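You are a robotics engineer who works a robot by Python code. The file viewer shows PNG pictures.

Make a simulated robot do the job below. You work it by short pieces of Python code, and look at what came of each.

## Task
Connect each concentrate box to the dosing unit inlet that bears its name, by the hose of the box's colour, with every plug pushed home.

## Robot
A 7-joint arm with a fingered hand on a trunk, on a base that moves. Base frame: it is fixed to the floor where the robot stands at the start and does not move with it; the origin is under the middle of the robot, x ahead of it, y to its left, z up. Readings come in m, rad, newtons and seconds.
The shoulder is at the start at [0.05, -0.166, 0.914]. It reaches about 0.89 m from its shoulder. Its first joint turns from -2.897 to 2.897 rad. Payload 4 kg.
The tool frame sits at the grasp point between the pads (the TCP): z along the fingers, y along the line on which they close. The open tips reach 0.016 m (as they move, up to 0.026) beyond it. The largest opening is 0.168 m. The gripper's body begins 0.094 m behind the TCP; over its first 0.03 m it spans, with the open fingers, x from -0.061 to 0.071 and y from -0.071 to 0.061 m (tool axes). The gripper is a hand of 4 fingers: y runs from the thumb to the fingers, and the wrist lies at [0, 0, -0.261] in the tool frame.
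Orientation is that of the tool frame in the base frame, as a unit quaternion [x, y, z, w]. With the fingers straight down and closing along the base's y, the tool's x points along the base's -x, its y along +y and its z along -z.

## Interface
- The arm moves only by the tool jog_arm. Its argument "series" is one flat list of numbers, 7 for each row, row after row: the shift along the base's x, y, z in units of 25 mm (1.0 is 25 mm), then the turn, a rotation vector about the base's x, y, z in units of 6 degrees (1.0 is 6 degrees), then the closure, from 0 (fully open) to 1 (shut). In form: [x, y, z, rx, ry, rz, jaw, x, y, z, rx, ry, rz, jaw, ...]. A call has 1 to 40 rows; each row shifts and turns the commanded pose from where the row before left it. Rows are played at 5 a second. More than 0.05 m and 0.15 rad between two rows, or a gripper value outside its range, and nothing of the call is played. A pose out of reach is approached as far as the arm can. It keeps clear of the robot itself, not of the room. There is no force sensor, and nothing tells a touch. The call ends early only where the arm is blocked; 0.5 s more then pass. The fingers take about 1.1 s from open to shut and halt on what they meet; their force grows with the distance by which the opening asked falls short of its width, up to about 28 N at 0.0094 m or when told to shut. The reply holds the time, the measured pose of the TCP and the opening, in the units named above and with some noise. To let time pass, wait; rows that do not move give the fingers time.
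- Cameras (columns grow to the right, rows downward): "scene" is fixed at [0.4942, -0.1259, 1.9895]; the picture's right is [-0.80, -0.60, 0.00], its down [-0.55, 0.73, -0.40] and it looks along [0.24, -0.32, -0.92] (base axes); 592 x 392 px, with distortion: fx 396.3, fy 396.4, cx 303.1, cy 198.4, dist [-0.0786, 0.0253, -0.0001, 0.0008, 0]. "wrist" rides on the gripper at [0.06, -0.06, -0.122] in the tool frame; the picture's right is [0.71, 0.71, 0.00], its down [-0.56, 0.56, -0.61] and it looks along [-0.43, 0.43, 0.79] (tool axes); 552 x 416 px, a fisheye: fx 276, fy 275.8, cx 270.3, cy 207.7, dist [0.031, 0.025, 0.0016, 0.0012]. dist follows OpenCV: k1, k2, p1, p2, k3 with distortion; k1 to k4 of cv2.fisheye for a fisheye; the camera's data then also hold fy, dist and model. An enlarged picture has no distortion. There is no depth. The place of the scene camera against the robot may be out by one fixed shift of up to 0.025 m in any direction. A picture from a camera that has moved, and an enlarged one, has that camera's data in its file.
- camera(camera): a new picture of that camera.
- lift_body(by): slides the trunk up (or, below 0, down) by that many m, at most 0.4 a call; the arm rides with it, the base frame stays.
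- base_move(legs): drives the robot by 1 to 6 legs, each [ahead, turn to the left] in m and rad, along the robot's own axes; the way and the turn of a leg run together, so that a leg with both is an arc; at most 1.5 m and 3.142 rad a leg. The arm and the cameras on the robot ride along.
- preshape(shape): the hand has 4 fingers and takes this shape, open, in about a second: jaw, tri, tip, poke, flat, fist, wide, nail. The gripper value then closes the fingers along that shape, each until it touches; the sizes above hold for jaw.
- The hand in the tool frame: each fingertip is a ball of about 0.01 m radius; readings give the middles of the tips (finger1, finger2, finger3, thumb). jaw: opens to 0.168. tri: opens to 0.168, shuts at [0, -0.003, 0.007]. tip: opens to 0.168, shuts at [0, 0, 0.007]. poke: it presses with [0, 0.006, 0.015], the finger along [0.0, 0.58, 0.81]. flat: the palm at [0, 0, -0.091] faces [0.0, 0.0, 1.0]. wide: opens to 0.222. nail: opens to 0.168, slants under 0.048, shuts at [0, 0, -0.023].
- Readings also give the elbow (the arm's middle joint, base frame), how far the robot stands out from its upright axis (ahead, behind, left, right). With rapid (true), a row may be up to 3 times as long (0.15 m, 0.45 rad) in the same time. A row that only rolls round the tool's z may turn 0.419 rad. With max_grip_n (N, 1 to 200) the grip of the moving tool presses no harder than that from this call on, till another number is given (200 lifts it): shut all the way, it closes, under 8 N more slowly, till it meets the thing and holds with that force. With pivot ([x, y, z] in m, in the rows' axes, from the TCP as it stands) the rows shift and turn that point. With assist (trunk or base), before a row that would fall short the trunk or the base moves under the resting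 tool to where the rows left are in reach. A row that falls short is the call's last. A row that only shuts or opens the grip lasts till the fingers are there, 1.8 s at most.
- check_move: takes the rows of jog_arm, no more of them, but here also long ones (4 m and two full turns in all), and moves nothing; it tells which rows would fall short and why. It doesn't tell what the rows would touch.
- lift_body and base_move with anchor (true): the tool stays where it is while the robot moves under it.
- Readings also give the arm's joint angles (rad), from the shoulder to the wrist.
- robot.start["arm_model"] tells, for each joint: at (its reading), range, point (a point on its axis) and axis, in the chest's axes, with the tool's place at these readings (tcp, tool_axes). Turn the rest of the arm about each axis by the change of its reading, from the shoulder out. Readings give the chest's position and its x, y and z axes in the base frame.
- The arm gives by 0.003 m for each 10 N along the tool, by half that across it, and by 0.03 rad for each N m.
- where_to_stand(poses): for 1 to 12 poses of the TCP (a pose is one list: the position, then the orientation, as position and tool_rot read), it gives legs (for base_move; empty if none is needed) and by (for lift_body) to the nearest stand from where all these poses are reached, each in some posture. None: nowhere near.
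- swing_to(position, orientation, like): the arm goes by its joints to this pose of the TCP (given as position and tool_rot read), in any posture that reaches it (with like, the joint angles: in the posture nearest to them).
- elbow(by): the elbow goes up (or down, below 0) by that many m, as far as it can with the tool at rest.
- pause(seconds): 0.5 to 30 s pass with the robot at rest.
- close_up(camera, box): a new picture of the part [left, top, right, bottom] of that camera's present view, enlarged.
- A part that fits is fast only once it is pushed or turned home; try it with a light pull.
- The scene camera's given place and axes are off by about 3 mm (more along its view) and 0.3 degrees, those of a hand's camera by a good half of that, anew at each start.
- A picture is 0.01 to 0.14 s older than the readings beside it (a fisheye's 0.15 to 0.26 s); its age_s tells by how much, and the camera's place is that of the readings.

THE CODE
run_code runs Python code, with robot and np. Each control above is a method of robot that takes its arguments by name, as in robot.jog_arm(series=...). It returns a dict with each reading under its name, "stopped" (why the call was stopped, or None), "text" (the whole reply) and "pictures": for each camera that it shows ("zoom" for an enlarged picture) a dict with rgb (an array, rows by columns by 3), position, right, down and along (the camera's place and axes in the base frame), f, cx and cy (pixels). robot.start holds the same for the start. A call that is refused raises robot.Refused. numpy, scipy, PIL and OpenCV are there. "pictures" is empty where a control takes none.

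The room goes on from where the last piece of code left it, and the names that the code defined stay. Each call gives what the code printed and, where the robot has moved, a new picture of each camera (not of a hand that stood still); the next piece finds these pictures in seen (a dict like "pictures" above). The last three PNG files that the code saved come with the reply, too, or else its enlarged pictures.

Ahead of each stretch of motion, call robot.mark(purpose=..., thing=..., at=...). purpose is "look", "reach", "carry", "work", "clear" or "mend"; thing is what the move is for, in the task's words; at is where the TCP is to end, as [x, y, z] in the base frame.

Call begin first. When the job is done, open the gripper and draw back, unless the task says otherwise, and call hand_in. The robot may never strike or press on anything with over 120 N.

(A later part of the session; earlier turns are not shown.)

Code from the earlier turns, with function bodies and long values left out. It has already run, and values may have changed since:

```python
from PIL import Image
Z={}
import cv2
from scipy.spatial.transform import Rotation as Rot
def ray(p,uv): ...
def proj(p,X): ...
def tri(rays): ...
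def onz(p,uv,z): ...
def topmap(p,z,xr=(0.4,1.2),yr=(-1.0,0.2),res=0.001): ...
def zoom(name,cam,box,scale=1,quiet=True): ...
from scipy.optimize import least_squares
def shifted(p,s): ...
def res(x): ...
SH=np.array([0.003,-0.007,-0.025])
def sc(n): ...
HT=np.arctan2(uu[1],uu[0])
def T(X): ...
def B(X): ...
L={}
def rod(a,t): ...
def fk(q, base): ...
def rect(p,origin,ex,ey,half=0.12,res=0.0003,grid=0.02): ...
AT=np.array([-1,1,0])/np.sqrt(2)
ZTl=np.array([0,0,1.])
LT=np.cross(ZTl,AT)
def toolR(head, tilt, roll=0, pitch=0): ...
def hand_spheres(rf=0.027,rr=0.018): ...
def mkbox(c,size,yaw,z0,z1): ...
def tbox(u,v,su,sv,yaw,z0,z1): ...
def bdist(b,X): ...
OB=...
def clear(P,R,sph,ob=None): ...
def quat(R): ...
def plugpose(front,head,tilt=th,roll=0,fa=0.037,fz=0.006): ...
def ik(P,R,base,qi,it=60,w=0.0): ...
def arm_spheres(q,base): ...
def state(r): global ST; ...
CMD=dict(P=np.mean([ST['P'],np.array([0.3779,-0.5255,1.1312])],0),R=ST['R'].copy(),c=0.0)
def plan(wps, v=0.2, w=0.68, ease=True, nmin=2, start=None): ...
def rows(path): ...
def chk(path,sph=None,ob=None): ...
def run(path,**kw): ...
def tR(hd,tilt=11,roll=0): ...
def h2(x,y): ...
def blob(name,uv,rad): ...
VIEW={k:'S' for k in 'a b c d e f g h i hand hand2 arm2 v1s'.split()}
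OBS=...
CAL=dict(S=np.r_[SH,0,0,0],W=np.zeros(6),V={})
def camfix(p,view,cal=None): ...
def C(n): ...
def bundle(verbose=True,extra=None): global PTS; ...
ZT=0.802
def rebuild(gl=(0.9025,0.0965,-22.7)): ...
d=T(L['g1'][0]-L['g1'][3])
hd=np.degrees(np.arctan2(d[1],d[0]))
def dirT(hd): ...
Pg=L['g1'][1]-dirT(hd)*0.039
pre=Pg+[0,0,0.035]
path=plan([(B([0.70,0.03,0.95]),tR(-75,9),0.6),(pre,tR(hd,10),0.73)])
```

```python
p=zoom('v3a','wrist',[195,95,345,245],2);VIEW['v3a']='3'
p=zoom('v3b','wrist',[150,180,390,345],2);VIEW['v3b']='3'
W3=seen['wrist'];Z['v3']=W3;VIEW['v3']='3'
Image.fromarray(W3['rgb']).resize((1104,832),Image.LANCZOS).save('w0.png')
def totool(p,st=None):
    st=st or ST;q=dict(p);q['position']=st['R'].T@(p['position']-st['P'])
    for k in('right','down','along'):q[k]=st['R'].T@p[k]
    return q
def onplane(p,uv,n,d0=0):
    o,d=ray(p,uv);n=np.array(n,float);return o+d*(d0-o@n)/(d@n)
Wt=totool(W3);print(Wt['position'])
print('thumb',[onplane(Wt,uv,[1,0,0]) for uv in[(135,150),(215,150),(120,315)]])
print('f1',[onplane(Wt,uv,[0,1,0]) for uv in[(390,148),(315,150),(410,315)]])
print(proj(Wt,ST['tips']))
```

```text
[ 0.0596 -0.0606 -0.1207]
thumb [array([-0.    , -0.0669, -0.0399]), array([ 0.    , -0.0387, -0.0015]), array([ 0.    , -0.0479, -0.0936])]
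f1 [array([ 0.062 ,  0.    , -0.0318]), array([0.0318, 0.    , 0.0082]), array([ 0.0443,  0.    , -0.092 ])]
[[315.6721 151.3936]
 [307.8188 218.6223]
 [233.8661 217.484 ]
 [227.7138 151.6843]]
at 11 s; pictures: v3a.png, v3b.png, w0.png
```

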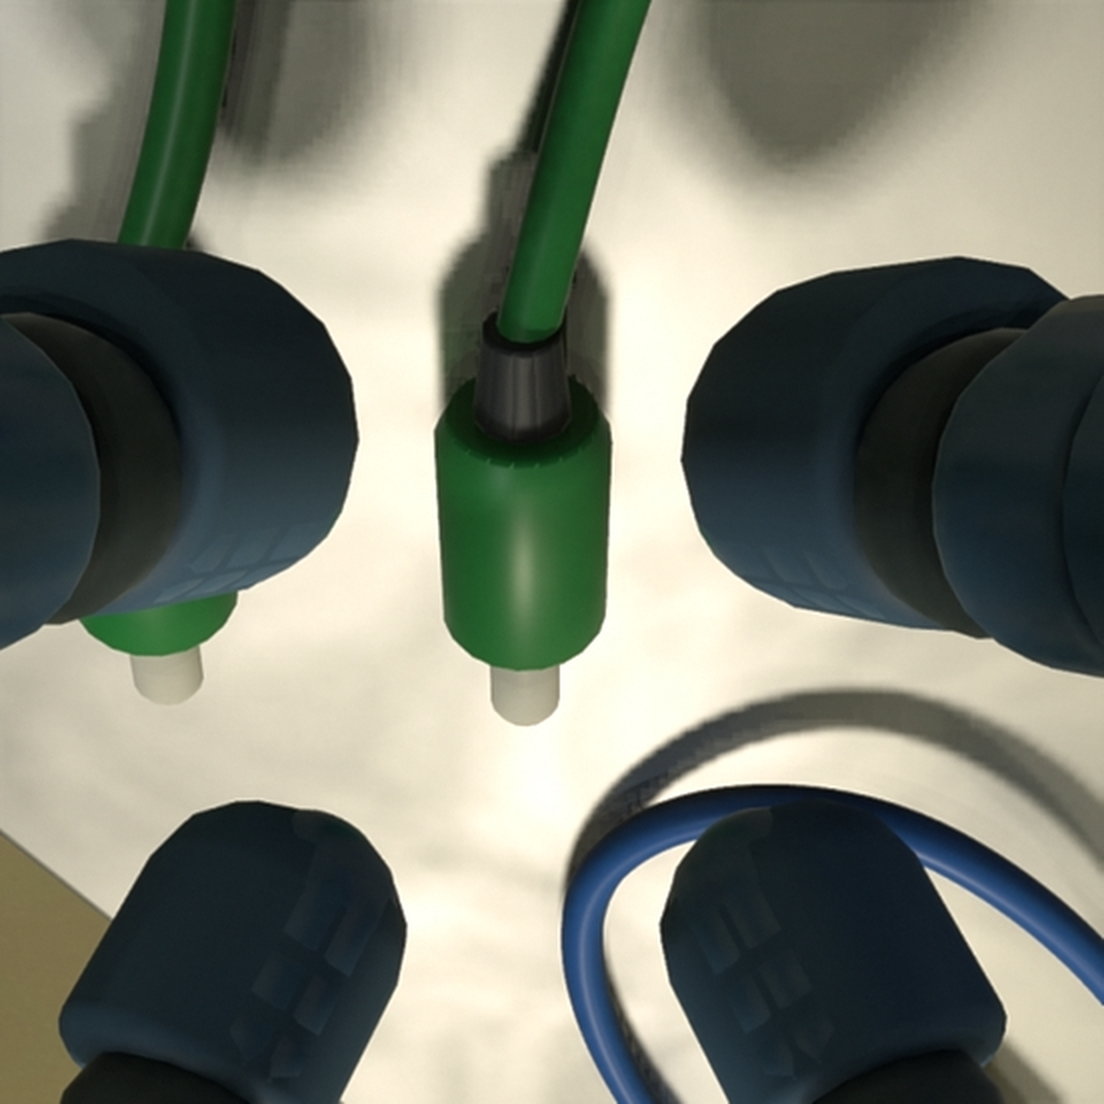

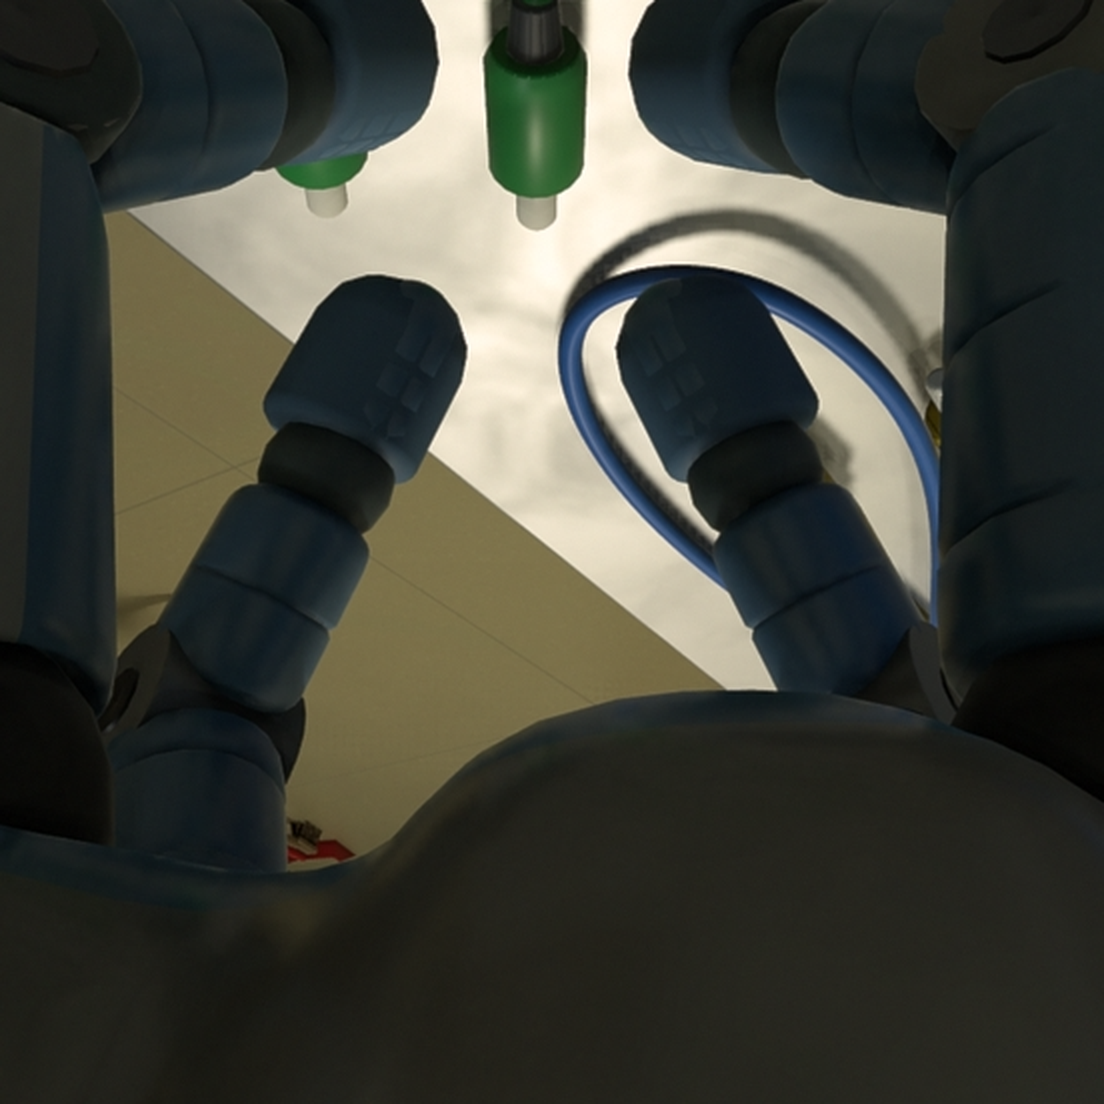

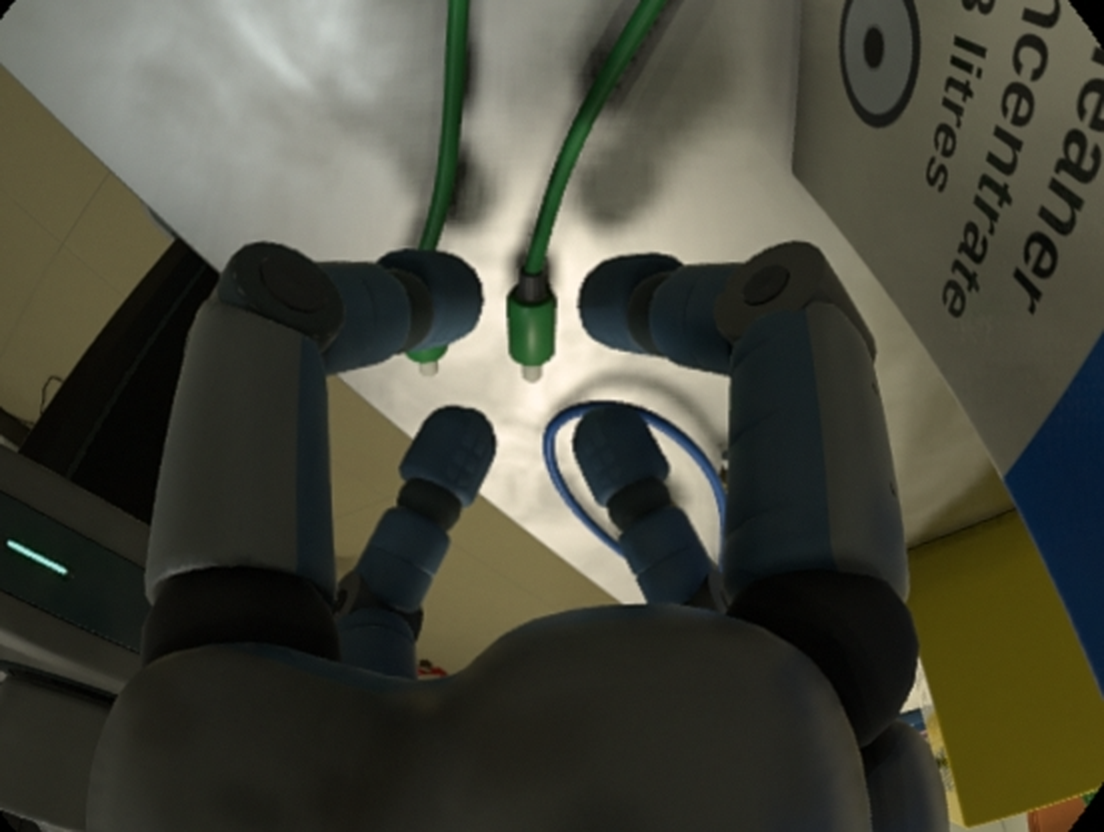

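```python
CAMT=np.array([0.06,-0.06,-0.122])
st0=robot.start;p0=st0['pictures']['wrist'];R_=Rot.from_quat(st0['tool_rot']).as_matrix()
MT=ST['R'].T@np.stack([W3['right'],W3['down'],W3['along']],1);print(MT,R_.T@(p0['position']-st0['position']),ST['R'].T@(W3['position']-ST['P']))
r_=np.array([1,1,0])/np.sqrt(2);al=np.array([-0.4352,0.4352,0.7882]);al/=np.linalg.norm(al);MT=np.stack([r_,np.cross(al,r_),al],1);print(MT)
def tcam(p,W=None):
    W=CAL['W'] if W is None else W
    q=dict(p);q['position']=CAMT+MT@W[:3];M=MT@Rot.from_rotvec(W[3:]).as_matrix();q['right'],q['down'],q['along']=M.T;return q
sil={3:[(358,437),(352,380),(325,318),(345,505),(312,555)],0:[(682,455),(688,405),(715,340),(690,510),(720,565)],
     2:[(407,928),(395,880),(360,830),(320,811),(255,801),(205,812)],1:[(660,925),(675,865),(705,826),(745,809),(810,800),(865,810)]}
def f(x):
    c=tcam(Z['v3a'],np.r_[x[:3],CAL['W'][3:]]);r=[]
    for i,pts in sil.items():
        for q in pts:
            o,d=ray(c,h2(*q));r.append(np.linalg.norm(np.cross(ST['tips'][i]-o,d))-x[3])
    return np.r_[r,x[:3]*0.1]
o=least_squares(f,[0,0,0,0.01]);print(o.x,(o.fun*1000).round(1))
c=tcam(Z['v3b'],np.r_[o.x[:3],CAL['W'][3:]])
print('front knuckles',onplane(c,h2(215,705),[0,1,0]),onplane(c,h2(870,700),[1,0,0]),'distal',onplane(c,h2(325,475),[0,1,0]),onplane(c,h2(757,475),[1,0,0]))
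```

```text
[[ 0.7068 -0.558  -0.4349]
 [ 0.7075  0.5574  0.4345]
 [-0.0001 -0.6147  0.7888]] [ 0.0613 -0.0597 -0.1219] [ 0.0596 -0.0606 -0.1207]
[[ 0.7071 -0.5573 -0.4352]
 [ 0.7071  0.5573  0.4352]
 [ 0.     -0.6154  0.7882]]
[ 0.0018 -0.0029  0.0104  0.0116] [-0.6 -0.1  0.7 -0.8 -0.9  0.1  0.   0.2  0.4  0.6  0.9  0.7  0.4 -0.4 -0.9 -1.  -0.5 -0.   0.3 -0.1  0.   0.6  0.2 -0.3  1. ]
front knuckles [-0.0538  0.     -0.0386] [ 0.      0.0572 -0.0365] distal [-0.04    0.     -0.0111] [-0.      0.0414 -0.0101]
at 11 s; pictures: none, as the robot has not moved
```

```python
from scipy.spatial import ConvexHull
from scipy.ndimage import map_coordinates
DIM=dict(rb=0.009,lb=0.028,rs=0.004,ls=0.0146)
def rings(D=None):
    D=D or DIM
    return dict(body=[(0,D['rb']-0.0005),(-0.0005,D['rb']),(-D['lb']+0.0022,D['rb']),(-D['lb'],D['rb']-0.0018)],
                stem=[(0,D['rs']),(D['ls']-0.001,D['rs']),(D['ls'],D['rs']-0.0008)],boot=[(-D['lb'],0.0046),(-D['lb']-0.0096,0.0036)])
ANG=np.linspace(0,2*np.pi,90,endpoint=False)
def hull(cam,F,d,part,D=None):
    e1=np.cross(d,[0.01,0.02,1]);e1/=np.linalg.norm(e1);e2=np.cross(d,e1)
    X=np.vstack([F+d*a+r*(np.cos(ANG)[:,None]*e1+np.sin(ANG)[:,None]*e2) for a,r in rings(D)[part]])
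    uv=proj(cam,X);return ConvexHull(uv),uv
def sdist(h,pts): return (pts@h.equations[:,:2].T+h.equations[:,2]).max(1)
def iscol(c,col):
    r,g,b=c[...,0],c[...,1],c[...,2]
    return {'g':(g>r*1.35)&(g>b*1.25),'b':(b>r*1.6)&(b>g*1.25),'y':(r>b*1.9)&(g>b*1.6)}[col]
def edges(cam,F,d,col,rad,parts=('body','stem'),mask=None):
    im=cam['rgb'].astype(float);H={k:hull(cam,F,d,k) for k in('body','stem','boot')};out={}
    for k in parts:
        h,uv=H[k];V=uv[h.vertices];V=np.vstack([V,V[:1]]);s=np.r_[0,np.cumsum(np.linalg.norm(np.diff(V,axis=0),axis=1))]
        t=np.linspace(0,s[-1],70 if k=='body' else 40,endpoint=False);Q=np.stack([np.interp(t,s,V[:,0]),np.interp(t,s,V[:,1])],1)
        N=h.equations[(Q@h.equations[:,:2].T+h.equations[:,2]).argmax(1),:2];ok=np.ones(len(Q),bool)
        if k=='body': ok&=sdist(H['boot'][0],Q)>3
        else: ok&=sdist(H['body'][0],Q)>rad*0.7+2
        E=[];ts=np.arange(-rad,rad+.01,0.25)
        for q,n in zip(Q[ok],N[ok]):
            P_=q+ts[:,None]*n;c=np.stack([map_coordinates(im[...,i],P_[:,::-1].T,order=1,mode='nearest') for i in range(3)],1)
            g=np.linalg.norm(c[6:]-c[:-6],axis=1);j=g.argmax()
            if g[j]<8 or j in(0,len(g)-1): continue
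            w=np.clip(g-0.6*g[j],0,None)*(np.abs(np.arange(len(g))-j)<8);tt=(w*ts[3:-3]).sum()/w.sum();e=q+tt*n
            ci=np.array([map_coordinates(im[...,i],[[(e-3*n)[1]],[(e-3*n)[0]]],order=1,mode='nearest')[0] for i in range(3)])
            if k=='body' and not iscol(ci,col): continue
            if mask is not None and mask(e): continue
            E.append(e)
        out[k]=np.array(E).reshape(-1,2)
    return out
def dvec(h,p): return np.array([np.cos(h)*np.cos(p),np.sin(h)*np.cos(p),np.sin(p)])
def fitplug(cams,F,d,col,prior=None,rads=(10,5,3,3),parts=('body','stem'),mask=None,show='fit.png',verbose=True):
    x=np.r_[F,np.arctan2(d[1],d[0]),np.arcsin(d[2])]
    for rad in rads:
        E=[edges(c,x[:3],dvec(*x[3:]),col,rad,parts,mask) for c in cams]
        def f(x):
            r=[sdist(hull(c,x[:3],dvec(*x[3:]),k)[0],e[k])/0.7 for c,e in zip(cams,E) for k in e if len(e[k])]
            if prior: r.append(np.array(prior(x[:3],dvec(*x[3:]))))
            return np.concatenate(r)
        o=least_squares(f,x,x_scale=[1e-3]*3+[0.03]*2,loss='soft_l1',diff_step=None);x=o.x
    F,d=x[:3],dvec(*x[3:])
    if verbose: print('plug front',T(F),'heading',round(np.degrees(x[3]-HT),1),'pitch',round(np.degrees(x[4]),1),'rms',np.sqrt(np.mean(o.fun**2)).round(2),len(o.fun))
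    if show:
        ims=[]
        for c,e in zip(cams,E):
            im=cv2.resize(c['rgb'],None,fx=2,fy=2,interpolation=cv2.INTER_CUBIC)
            for k in('body','stem','boot'):
                h,uv=hull(c,F,d,k);cv2.polylines(im,[np.round((uv[h.vertices]*2+0.5)*16).astype(np.int32)],True,(255,0,0),1,cv2.LINE_AA,4)
            for k in e:
                for q in e[k]: cv2.circle(im,tuple(np.round(q*2+0.5).astype(int)),1,(255,0,255),-1)
            m=proj(c,F-d*0.01)[0]*2;x0=int(np.clip(m[0]-330,0,im.shape[1]-660));y0=int(np.clip(m[1]-330,0,im.shape[0]-660));ims.append(im[y0:y0+660,x0:x0+660])
        Image.fromarray(np.hstack(ims)).save(show)
    return F,d
CAL['W'][0]=0.002
d0=dirT(hd)
flat=lambda F,d:[d[2]/0.003]
F,d=fitplug([C('v3a')],L['g1'][1],d0,'g',flat,rads=(14,8,4,3),show='fit1.png')
F2,d2=fitplug([C('g')],L['g1'][1],d0,'g',flat,show=None)
F3,d3=fitplug([C('v3a'),C('g')],F,d,'g',None,rads=(14,8,4,3),show='fit2.png')
```

```text
plug front [0.7076 0.0604 0.8049] heading -123.1 pitch -0.0 rms 0.64 39
plug front [0.7114 0.0602 0.7924] heading -122.1 pitch -0.1 rms 0.94 91
plug front [0.7095 0.0603 0.803 ] heading -118.9 pitch -0.5 rms 1.61 84
at 11 s; pictures: fit1.png, fit2.png
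```

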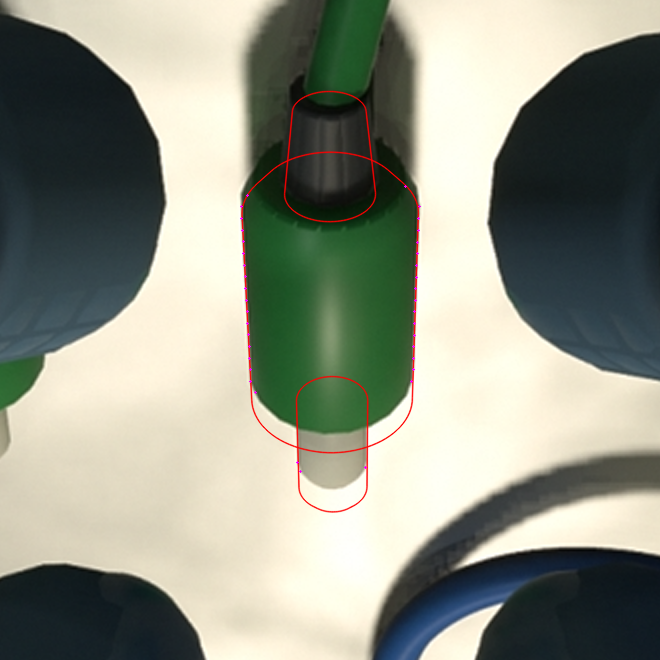

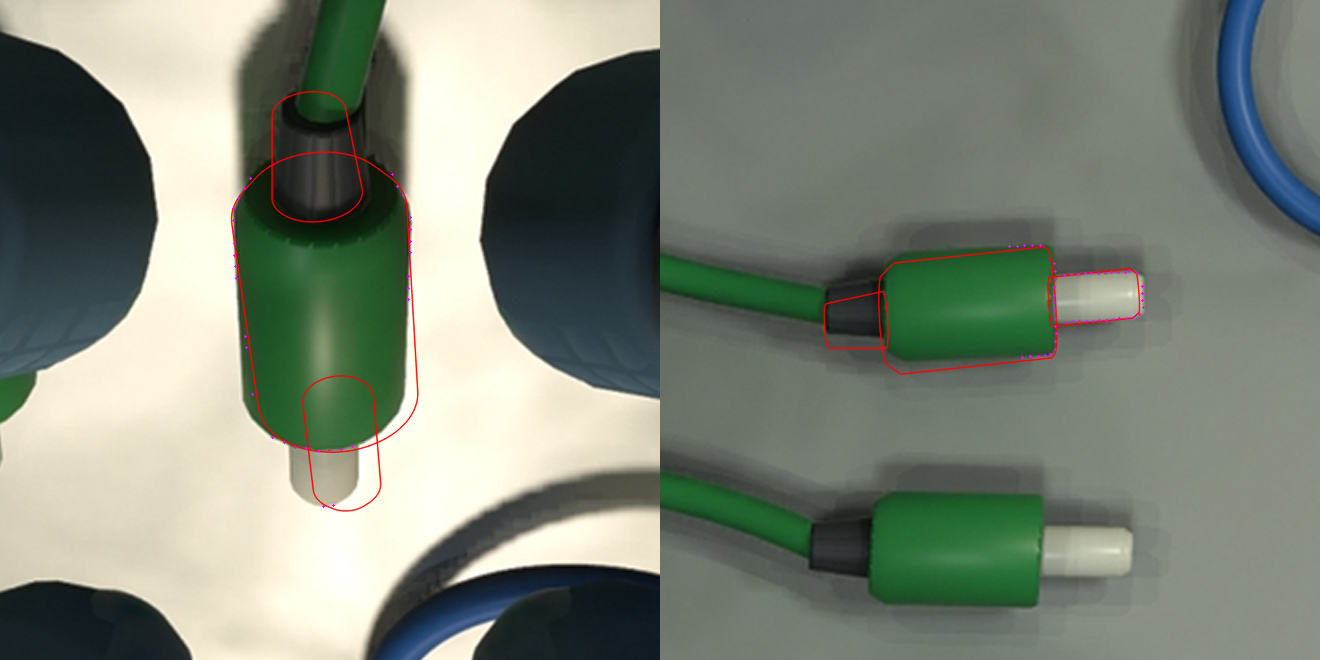

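```python
def manual(cam,pts,F,d,prior=None,scale=2):
    x=np.r_[F,np.arctan2(d[1],d[0]),np.arcsin(d[2])]
    Pm={k:(np.array(v,float)+0.5)/scale-0.5 for k,v in pts.items()}
    def f(x):
        r=[sdist(hull(cam,x[:3],dvec(*x[3:]),k)[0],e) for k,e in Pm.items()]
        if prior: r.append(np.array(prior(x[:3],dvec(*x[3:]))))
        return np.concatenate(r)
    o=least_squares(f,x,x_scale=[1e-3]*3+[0.03]*2);x=o.x
    print('manual',T(x[:3]),round(np.degrees(x[3]-HT),1),round(np.degrees(x[4]),1),o.fun.round(1));return x[:3],dvec(*x[3:])
m1=dict(body=[(436,440),(444,620),(611,440),(605,620),(465,652),(525,670),(585,652),(447,405),(600,405)],stem=[(491,690),(559,690),(525,725)])
F,d=manual(C('v3a'),m1,L['g1'][1],d0,flat)
F,d=fitplug([C('v3a')],F,d,'g',None,rads=(4,3,3),show='fit1.png')
tipuv=proj(C('v3a'),F+d*DIM['ls'])[0];fr=proj(C('v3a'),F)[0];re=proj(C('v3a'),F-d*DIM['lb'])[0];print(tipuv,fr,re)
Fg,dg=fitplug([C('g')],L['g1'][1],d0,'g',flat,show=None)
OBS['g1t']=[('g',(397.5,148),1),('w2',(307,308),1.5),('v1a',h2(1030,926),1.5),('v3a',tuple(tipuv),1.5)]
OBS['g1f']=[('g',(352.5,150),1),('v3a',tuple(fr),1.5)]
OBS['g1r']=[('g',(268,153),1),('v3a',tuple(re),1.5)]
OBS['g2t'].append(('v3a',(83.5+(tipuv[0]-262),tipuv[1]-11),2))
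OBS['sG']=[('e',blob('e',(319,342),6),0.7),('v3',blob('v3',h2(873,47),12),0.7)]
OBS['Gbf'].append(('v3',h2(793,173),1.5))
bundle()
```

```text
manual [0.7078 0.0607 0.802 ] -123.3 -0.1 [ 0.2  0.6  0.2  0.5  0.5  0.6  0.8 -0.  -0.1  0.  -0.  -1.9 -0.3]
plug front [0.709  0.0626 0.8041] heading -123.3 pitch -2.4 rms 0.72 75
[262.1588 352.1844] [261.8396 307.0867] [261.1208 205.5093]
plug front [0.7114 0.0602 0.7924] heading -122.1 pitch -0.1 rms 0.94 91
cost 13.770375894217143 47
S [ 0.0097 -0.0021 -0.0116  0.0001  0.0015 -0.003 ] W [ 0.0028 -0.      0.0004  0.002   0.0007 -0.0002] [0.0009 0.0013 0.0012 0.0019 0.0019 0.0019]
{'0': array([ 0.0005, -0.0008, -0.0013, -0.001 ,  0.0007, -0.0009]), '1': array([-0.0006, -0.0002,  0.0002, -0.0002, -0.0009, -0.0007]), '2': array([ 0.0007,  0.0006, -0.0002,  0.001 ,  0.0004,  0.0017]), '3': array([-0.0003, -0.0001,  0.0004, -0.0002,  0.0005,  0.0004])}
iF [ 1.0906 -0.0458  0.8426] sd [1.6 1.1 2.3] [0.1, 0.2, 0.1]
iG [ 1.0907 -0.111   0.8427] sd [1.5 1.1 2.3] [0.2, 0.3, 0.1]
iL [ 1.091  -0.1762  0.8428] sd [1.5 1.2 2.4] [0.3, 0.1]
sL [ 0.8298 -0.309   0.8442] sd [0.9 0.9 2. ] [0.2, 0.4, 0.1, 2.6]
cork [ 1.0018 -0.1387  0.8217] sd [1.4 1.  2.3] [0.4, 0.2, 0.3]
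y2b [ 0.7093 -0.0947  0.8122] sd [0.9 0.7 2.5] [1.1, 1.0, 1.0]
y2t [ 0.708  -0.0428  0.8062] sd [0.9 0.7 2.5] [1.0, 0.4, 0.6]
y1b [ 0.7546 -0.0948  0.8104] sd [0.9 0.7 2.4] [0.4, 0.2, 0.4]
b1t [ 0.6904 -0.317   0.8092] sd [1.  1.  2.6] [0.2, 0.3]
b2t [ 0.6586 -0.3173  0.81  ] sd [1.  1.  2.6] [0.5, 0.7]
g1t [0.7022 0.0507 0.8056] sd [0.8 0.8 2. ] [0.6, 0.7, 1.8, 1.0]
g2t [0.6687 0.0749 0.8042] sd [0.9 0.9 2. ] [1.5, 0.9, 1.3]
Lbl [ 0.8321 -0.2588  0.7998] sd [1.2 1.1 2.5] [0.6, 0.2, 0.4]
Ltl [ 0.8313 -0.2579  1.0022] sd [1.4 1.3 2.3] [0.4, 0.4]
Ltr [ 0.8321 -0.3608  1.0019] sd [1.5 1.4 2.2] [0.7, 0.5]
Fbr [1.0621 0.0193 0.7991] sd [2.5 1.5 3.2] [0.1, 0.1]
Gbr [0.9572 0.0238 0.8   ] sd [2.5 1.6 3.3] [1.5, 0.8]
Gbf [0.8204 0.0808 0.8018] sd [1.1 1.  2.3] [1.2, 1.5, 0.9]
g1f [0.7102 0.0633 0.8065] sd [0.8 0.8 2. ] [0.1, 0.1]
g1r [0.7255 0.0869 0.8086] sd [0.8 0.8 2. ] [0.8, 1.1]
sG [0.8376 0.1284 0.8487] sd [1.1 1.1 2.3] [0.2, 0.1]
at 11 s; pictures: fit1.png
```

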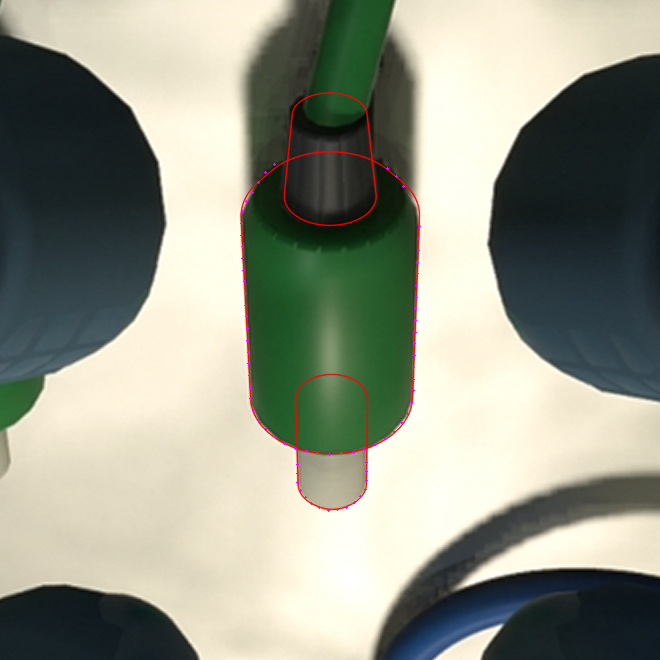

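```python
ZT=0.799
F,d=fitplug([C('v3a')],PTS['g1f'],(PTS['g1t']-PTS['g1r'])/np.linalg.norm(PTS['g1t']-PTS['g1r']),'g',lambda F,d:[(F[2]-0.8075)/0.0002],rads=(4,3,3),show=None)
hd=np.degrees(np.arctan2(d[1],d[0])-HT)
off=ST['P']+CAL['V']['3'][:3]-CMD['P'];print('actual minus commanded',T(off))
left=np.cross([0,0,1],dirT(hd))
Pg=F-dirT(hd)*0.0405+left*0.0007-off*[1,1,0];Pg[2]=0.818
print(T(Pg),T(CMD['P']),hd)
path=plan([(Pg+[0,0,0.012],tR(hd,10),0.73),(Pg,tR(hd,10),0.73)],v=0.06);chk(path)
robot.mark(purpose='reach',thing='green hose plug',at=Pg.tolist())
r=run(path)
p=zoom('v4a','wrist',[195,110,345,260],2);VIEW['v4a']='4'
```

```text
plug front [0.7094 0.062  0.8048] heading -123.4 pitch -2.6 rms 1.72 75
actual minus commanded [ 0.0002 -0.0018 -0.0004]
[0.732  0.0973 0.818 ] [0.7289 0.0921 0.86  ] -123.3751379211143
6 rows; clearance {'glass': 0.0236, 'table': -0.0108}
every row is in reach
fingertips at the last pose, as now bent (base frame): [[0.757, -0.14, 0.808], [0.722, -0.167, 0.816], [0.693, -0.133, 0.816], [0.728, -0.105, 0.807]]
t 12.1 stopped None | TCP(table) [0.7313 0.0983 0.8213] err mm [-0.6796  0.9859  3.3   ] rot err deg [0.9  0.25 0.23]
 gap 0.0465 tips [[0.032, -0.0002, 0.006], [0.0004, 0.0322, 0.0053], [-0.031, -0.0004, 0.006], [-0.0004, -0.03, 0.0056]] q [ 1.356 -1.995  0.712  1.707  0.072  0.88   1.95 ] base [0.3278, -0.0514, -0.318, 1.0936]
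at 12 s; pictures: scene, wrist, v4a.png
```

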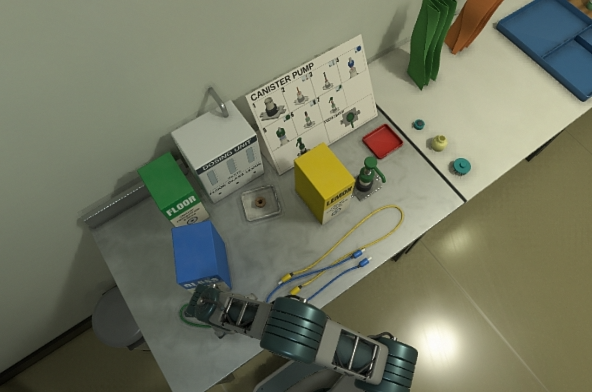

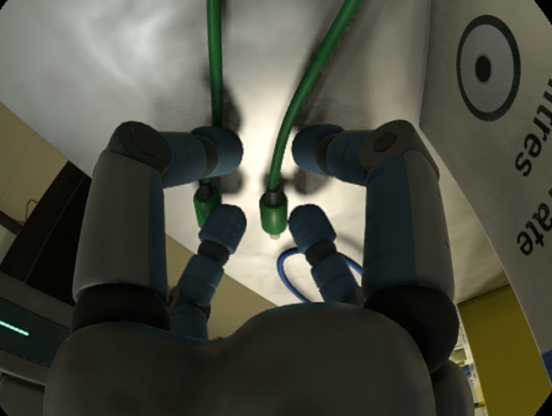

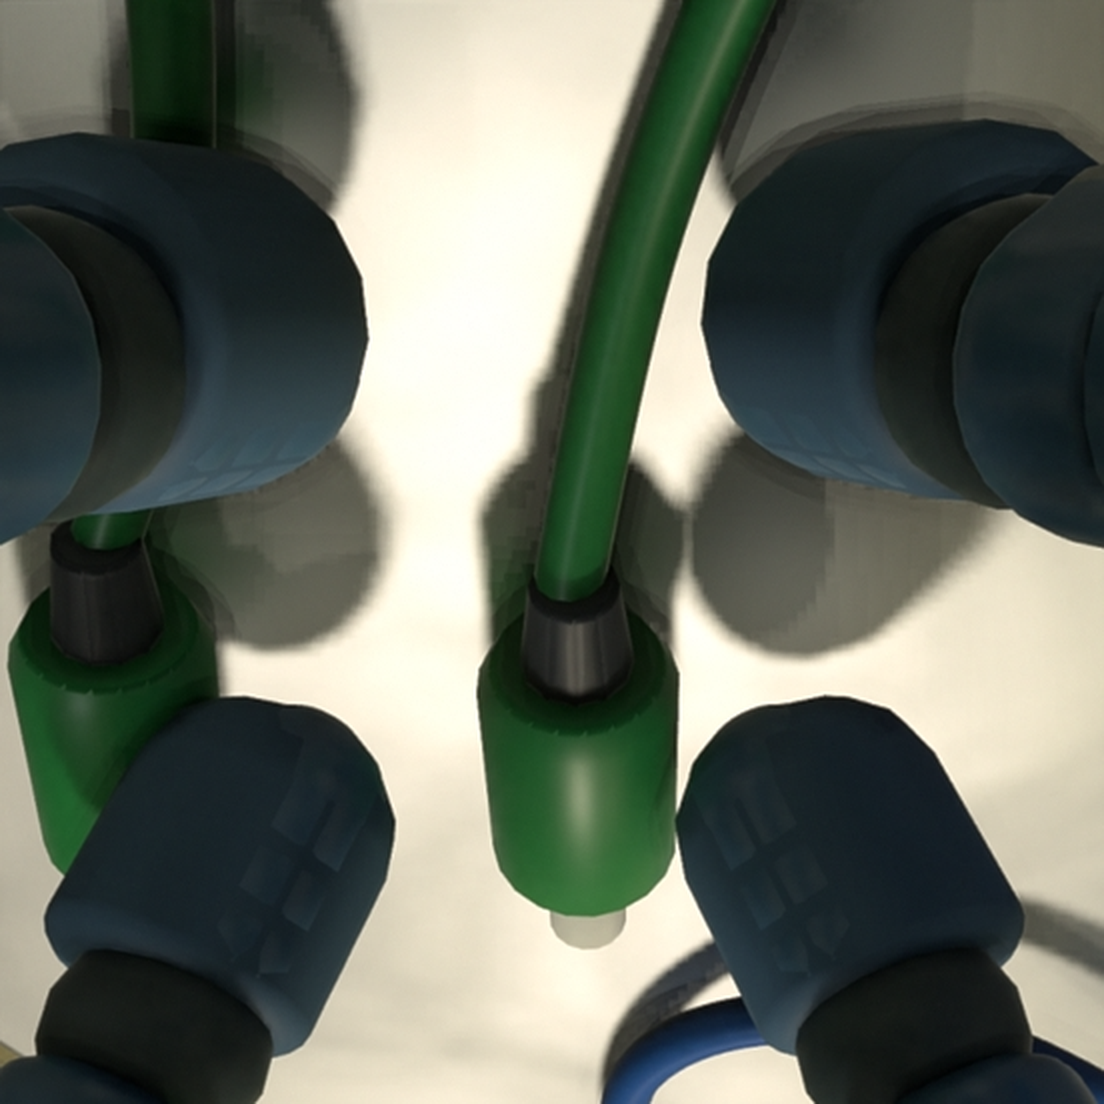

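```python
def aLz(X): return np.stack([np.atleast_2d(X)@AT,np.atleast_2d(X)@LT,np.atleast_2d(X)@ZTl],1).squeeze()
def inhand(F,d,st=None):
    st=st or ST;f=st['R'].T@(F-st['P']);dd=st['R'].T@d;a=aLz(dd)
    print('in hand: front(a,l,z) mm',(aLz(f)*1000).round(1),'yaw',round(np.degrees(np.arctan2(a[1],a[0])),1),'tilt',round(np.degrees(np.arcsin(a[2])),1),'\n tips',(aLz(st['tips'])*1000).round(1).tolist())
    return f,dd
m=dict(body=[(478,695),(490,850),(678,690),(675,850),(520,895),(582,917),(645,895),(497,645),(655,635)],stem=[(550,920),(626,918),(588,949)])
F,d=manual(C('v4a'),m,F,d,lambda F,d:[(d[2]+0.04)/0.05])
F,d=fitplug([C('v4a')],F,d,'g',None,rads=(4,3,3),show='fit1.png')
inhand(F,d);print(T(ST['R']@LT),T(left))
print(T(ST['P']+ST['tips']@ST['R'].T))
```

```text
manual [0.7124 0.0564 0.8058] -121.2 -5.2 [ 0.2  2.4  0.1  0.9 -0.4 -0.4 -0.9 -1.1  0.1 -0.2  0.8  0.3 -1. ]
plug front [0.7134 0.0579 0.807 ] heading -121.0 pitch -4.7 rms 0.75 62
in hand: front(a,l,z) mm [40.7 -7.3 21.1] yaw -2.2 tilt 14.1 
 tips [[-22.8, -22.5, 6.0], [22.5, -23.1, 5.3], [21.6, 22.2, 6.0], [-20.9, 21.5, 5.6]]
[-0.8373  0.5466  0.0123] [ 0.8351 -0.5501  0.    ]
[[0.7618 0.104  0.8114]
 [0.738  0.0664 0.8195]
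 [0.7005 0.0917 0.8192]
 [0.724  0.1266 0.8126]]
at 12 s; pictures: fit1.png
```

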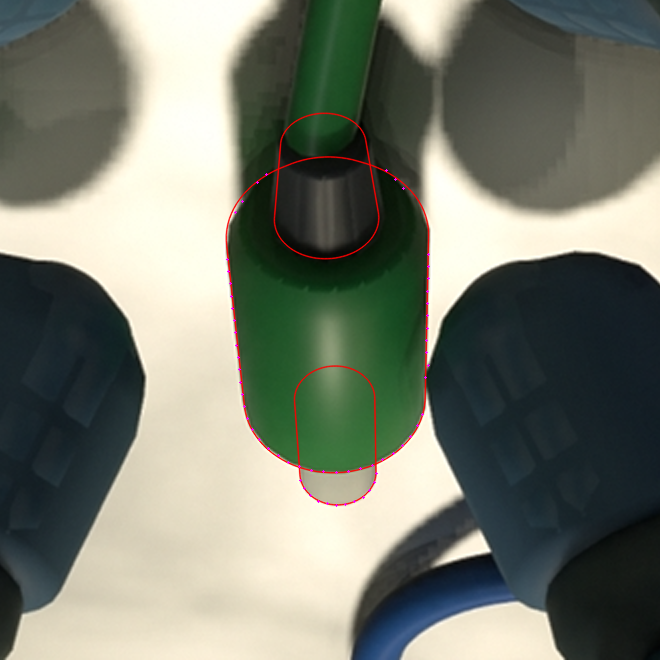

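```python
WT=CAL['W'].copy();WT[0]=0.002
ALZ=np.stack([AT,LT,ZTl],0)
def hcam(p):
    # wrist camera in the hand frame (a forward, y to the left, z up along -fingers)
    c=tcam(p,WT);Q=np.diag([1,-1,-1.])@ALZ
    for k in('position','right','down','along'): c[k]=Q@c[k]
    return c
QH=np.diag([1,-1,-1.])@ALZ   # tool -> hand frame
def hfit(name,col,F,d,pts=None,prior=None,show='fit.png',rads=(4,3,3),**kw):
    c=hcam(Z[name])
    if pts: F,d=manual(c,pts,F,d,lambda F_,d_:[(d_[2]-d[2])/0.08])
    F,d=fitplug([c],F,d,col,prior,rads=rads,show=show,verbose=False,**kw)
    print('hand frame (fwd,left,up) mm: front',(F*1000).round(1),'tip',((F+d*DIM['ls'])*1000).round(1),'yaw',round(np.degrees(np.arctan2(d[1],d[0])),1),'pitch',round(np.degrees(np.arcsin(d[2])),1))
    print(' tips',(ST['tips']@QH.T*1000).round(1).tolist());return F,d
Fh,dh=hfit('v4a','g',np.array([0.04,0.004,-0.021]),dvec(0,-0.24),m,show=None)
print(ST['R'].T@(Z['v4a']['position']-ST['P']),ST['R'].T@(seen['wrist']['position']-ST['P']))
print(T(ST['P']+ST['R']@QH.T@Fh))
```

```text
manual [ 0.0391  0.0182 -0.0226] 20.2 -14.7 [ 0.2  2.3 -0.   0.9 -0.5 -0.5 -0.9 -1.1  0.1 -0.2  0.8  0.5 -0.2]
hand frame (fwd,left,up) mm: front [ 41.5   5.1 -21.4] tip [ 55.7   5.6 -25. ] yaw 2.3 pitch -14.1
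 tips [[-22.8, 22.5, -6.0], [22.5, 23.1, -5.3], [21.6, -22.2, -6.0], [-20.9, -21.5, -5.6]]
[ 0.0613 -0.0593 -0.1224] [ 0.0613 -0.0593 -0.1224]
[0.7111 0.0584 0.8069]
at 12 s; pictures: none, as the robot has not moved
```

```python
Pg=CMD['P']+left*0.0038+dirT(hd)*0.0033
path=plan([(Pg,tR(hd+1.5,10),0.75)],v=0.02)
path+=[(Pg,path[-1][1],1.0)]
robot.mark(purpose='reach',thing='green hose plug',at=Pg.tolist())
r=run(path,max_grip_n=10)
p=zoom('v5a','wrist',[195,110,345,260],2);VIEW['v5a']='5'
```

```text
t 13.7 stopped None | TCP(table) [0.7344 0.0949 0.8211] err mm [1.0752 2.432  3.1   ] rot err deg [ 0.53 -0.25 -0.06]
 gap 0.0259 tips [[0.0215, -0.0002, 0.0065], [0.0006, 0.0226, 0.0069], [-0.0227, 0.0009, 0.0068], [-0.0005, -0.021, 0.0055]] q [ 1.354 -1.993  0.71   1.717  0.093  0.869  1.915] base [0.3278, -0.0514, -0.318, 1.0934]
at 14 s; pictures: scene, wrist, v5a.png
```

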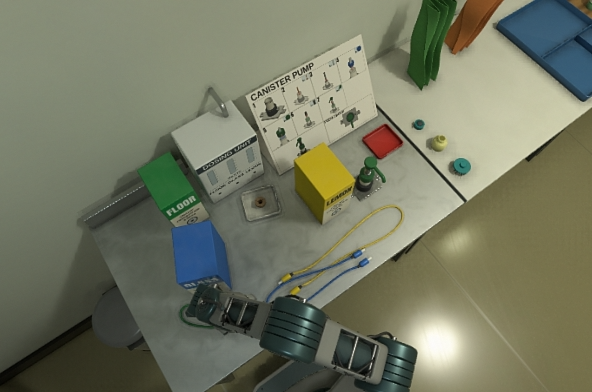

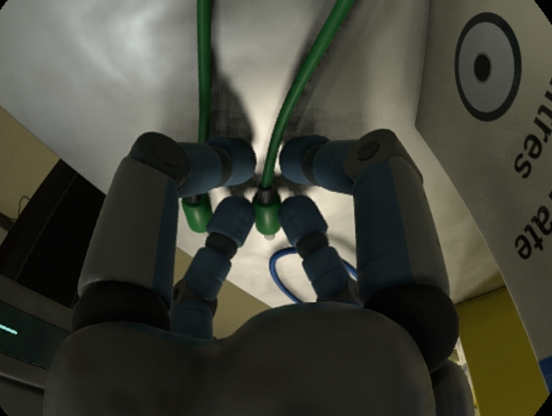

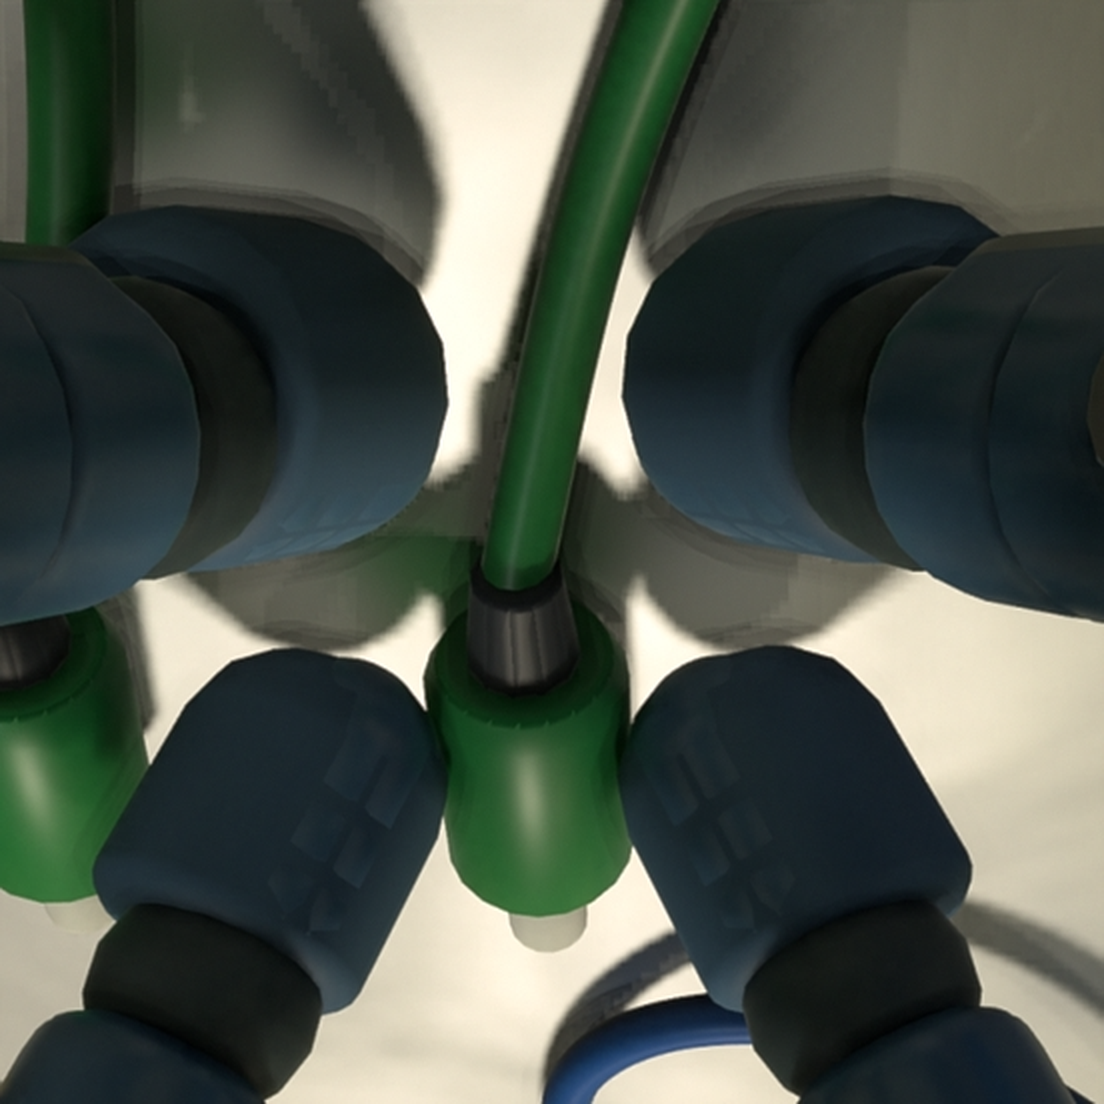

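```python
p=zoom('v5b','wrist',[195,110,345,260],2);VIEW['v5b']='5'
print(p['f'],p['cx'],p['cy'],np.abs(p['rgb'].astype(float)-Z['v5a']['rgb']).mean())
m=dict(body=[(425,685),(630,690),(452,865),(628,860),(480,898),(542,916),(600,895),(442,635),(608,630)],stem=[(510,920),(586,918),(549,952)])
Fh,dh=hfit('v5b','g',Fh,dh,m,show='fit1.png')
c=hcam(Z['v5b']);print(proj(c,ST['tips']@QH.T)*2)
for t in ST['tips']@QH.T:
    v=t-Fh;print('along',round(v@dh*1000,1),'perp',((v-dh*(v@dh))*1000).round(1))
```

```text
954.8 277.1 362.0 39.467231586501434
manual [ 0.0386  0.0135 -0.0206] 20.9 -12.9 [-0.   1.1  0.6 -0.  -0.4 -0.1 -0.6  0.4 -0.9 -0.4  0.1  0.5  0.2]
hand frame (fwd,left,up) mm: front [ 43.8   0.8 -23.7] tip [ 57.9   1.7 -27.3] yaw 3.4 pitch -14.3
 tips [[-15.3, 15.1, -6.5], [15.6, 16.4, -6.9], [16.7, -15.4, -6.8], [-14.5, -15.2, -5.5]]
[[726.5963 405.2328]
 [721.7163 725.9104]
 [349.603  736.9546]
 [323.9092 421.5858]]
along -60.7 perp [-0.5 17.7  2.2]
along -30.6 perp [ 1.3 17.3  9.3]
along -31.4 perp [  3.2 -14.4   9.2]
along -61.8 perp [  1.5 -12.5   2.9]
at 15 s; pictures: v5b.png, fit1.png
```

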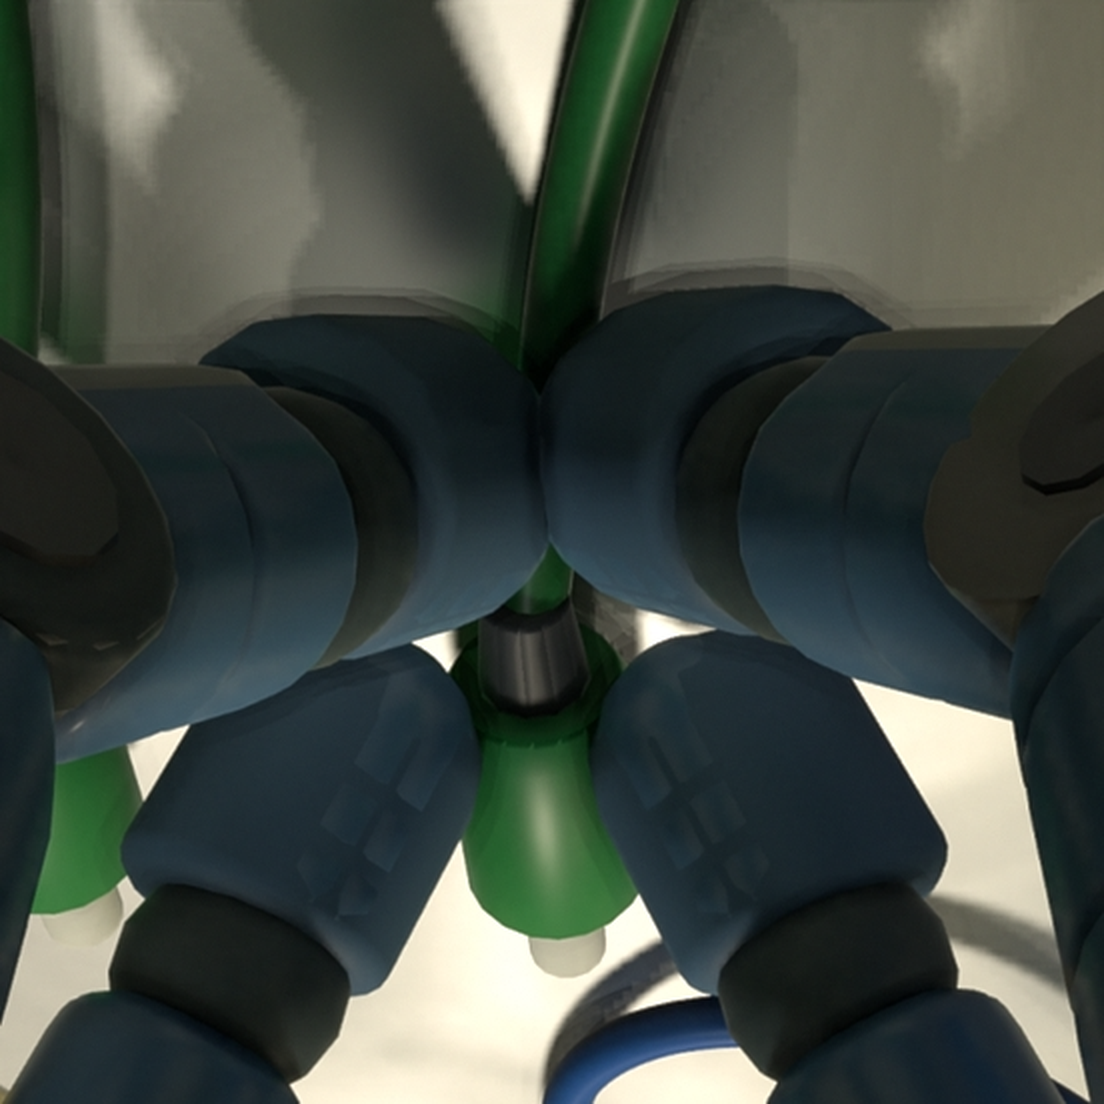

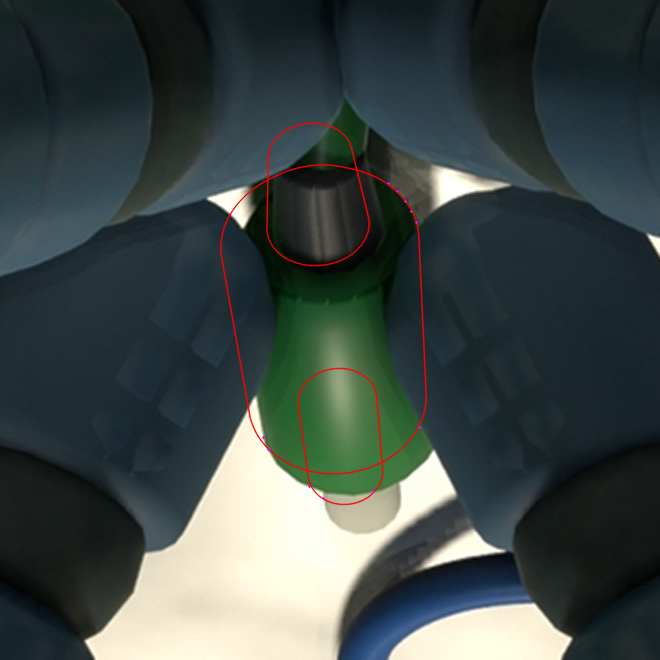

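```python
def enh(im,lo,hi,s=2):
    x=np.clip((im.astype(float)-lo)/(hi-lo),0,1)*255;return cv2.resize(x.astype(np.uint8),None,fx=s,fy=s,interpolation=cv2.INTER_CUBIC)
Image.fromarray(enh(Z['g']['rgb'],50,140,2.4)).save('x1.png')
Image.fromarray(enh(Z['w2']['rgb'][270:440,230:430],10,110,6)).save('x2.png')
Image.fromarray(enh(Z['v2b']['rgb'][150:430,0:300],40,130,4)).save('x3.png')
```

```text
at 15 s; pictures: x1.png, x2.png, x3.png
```

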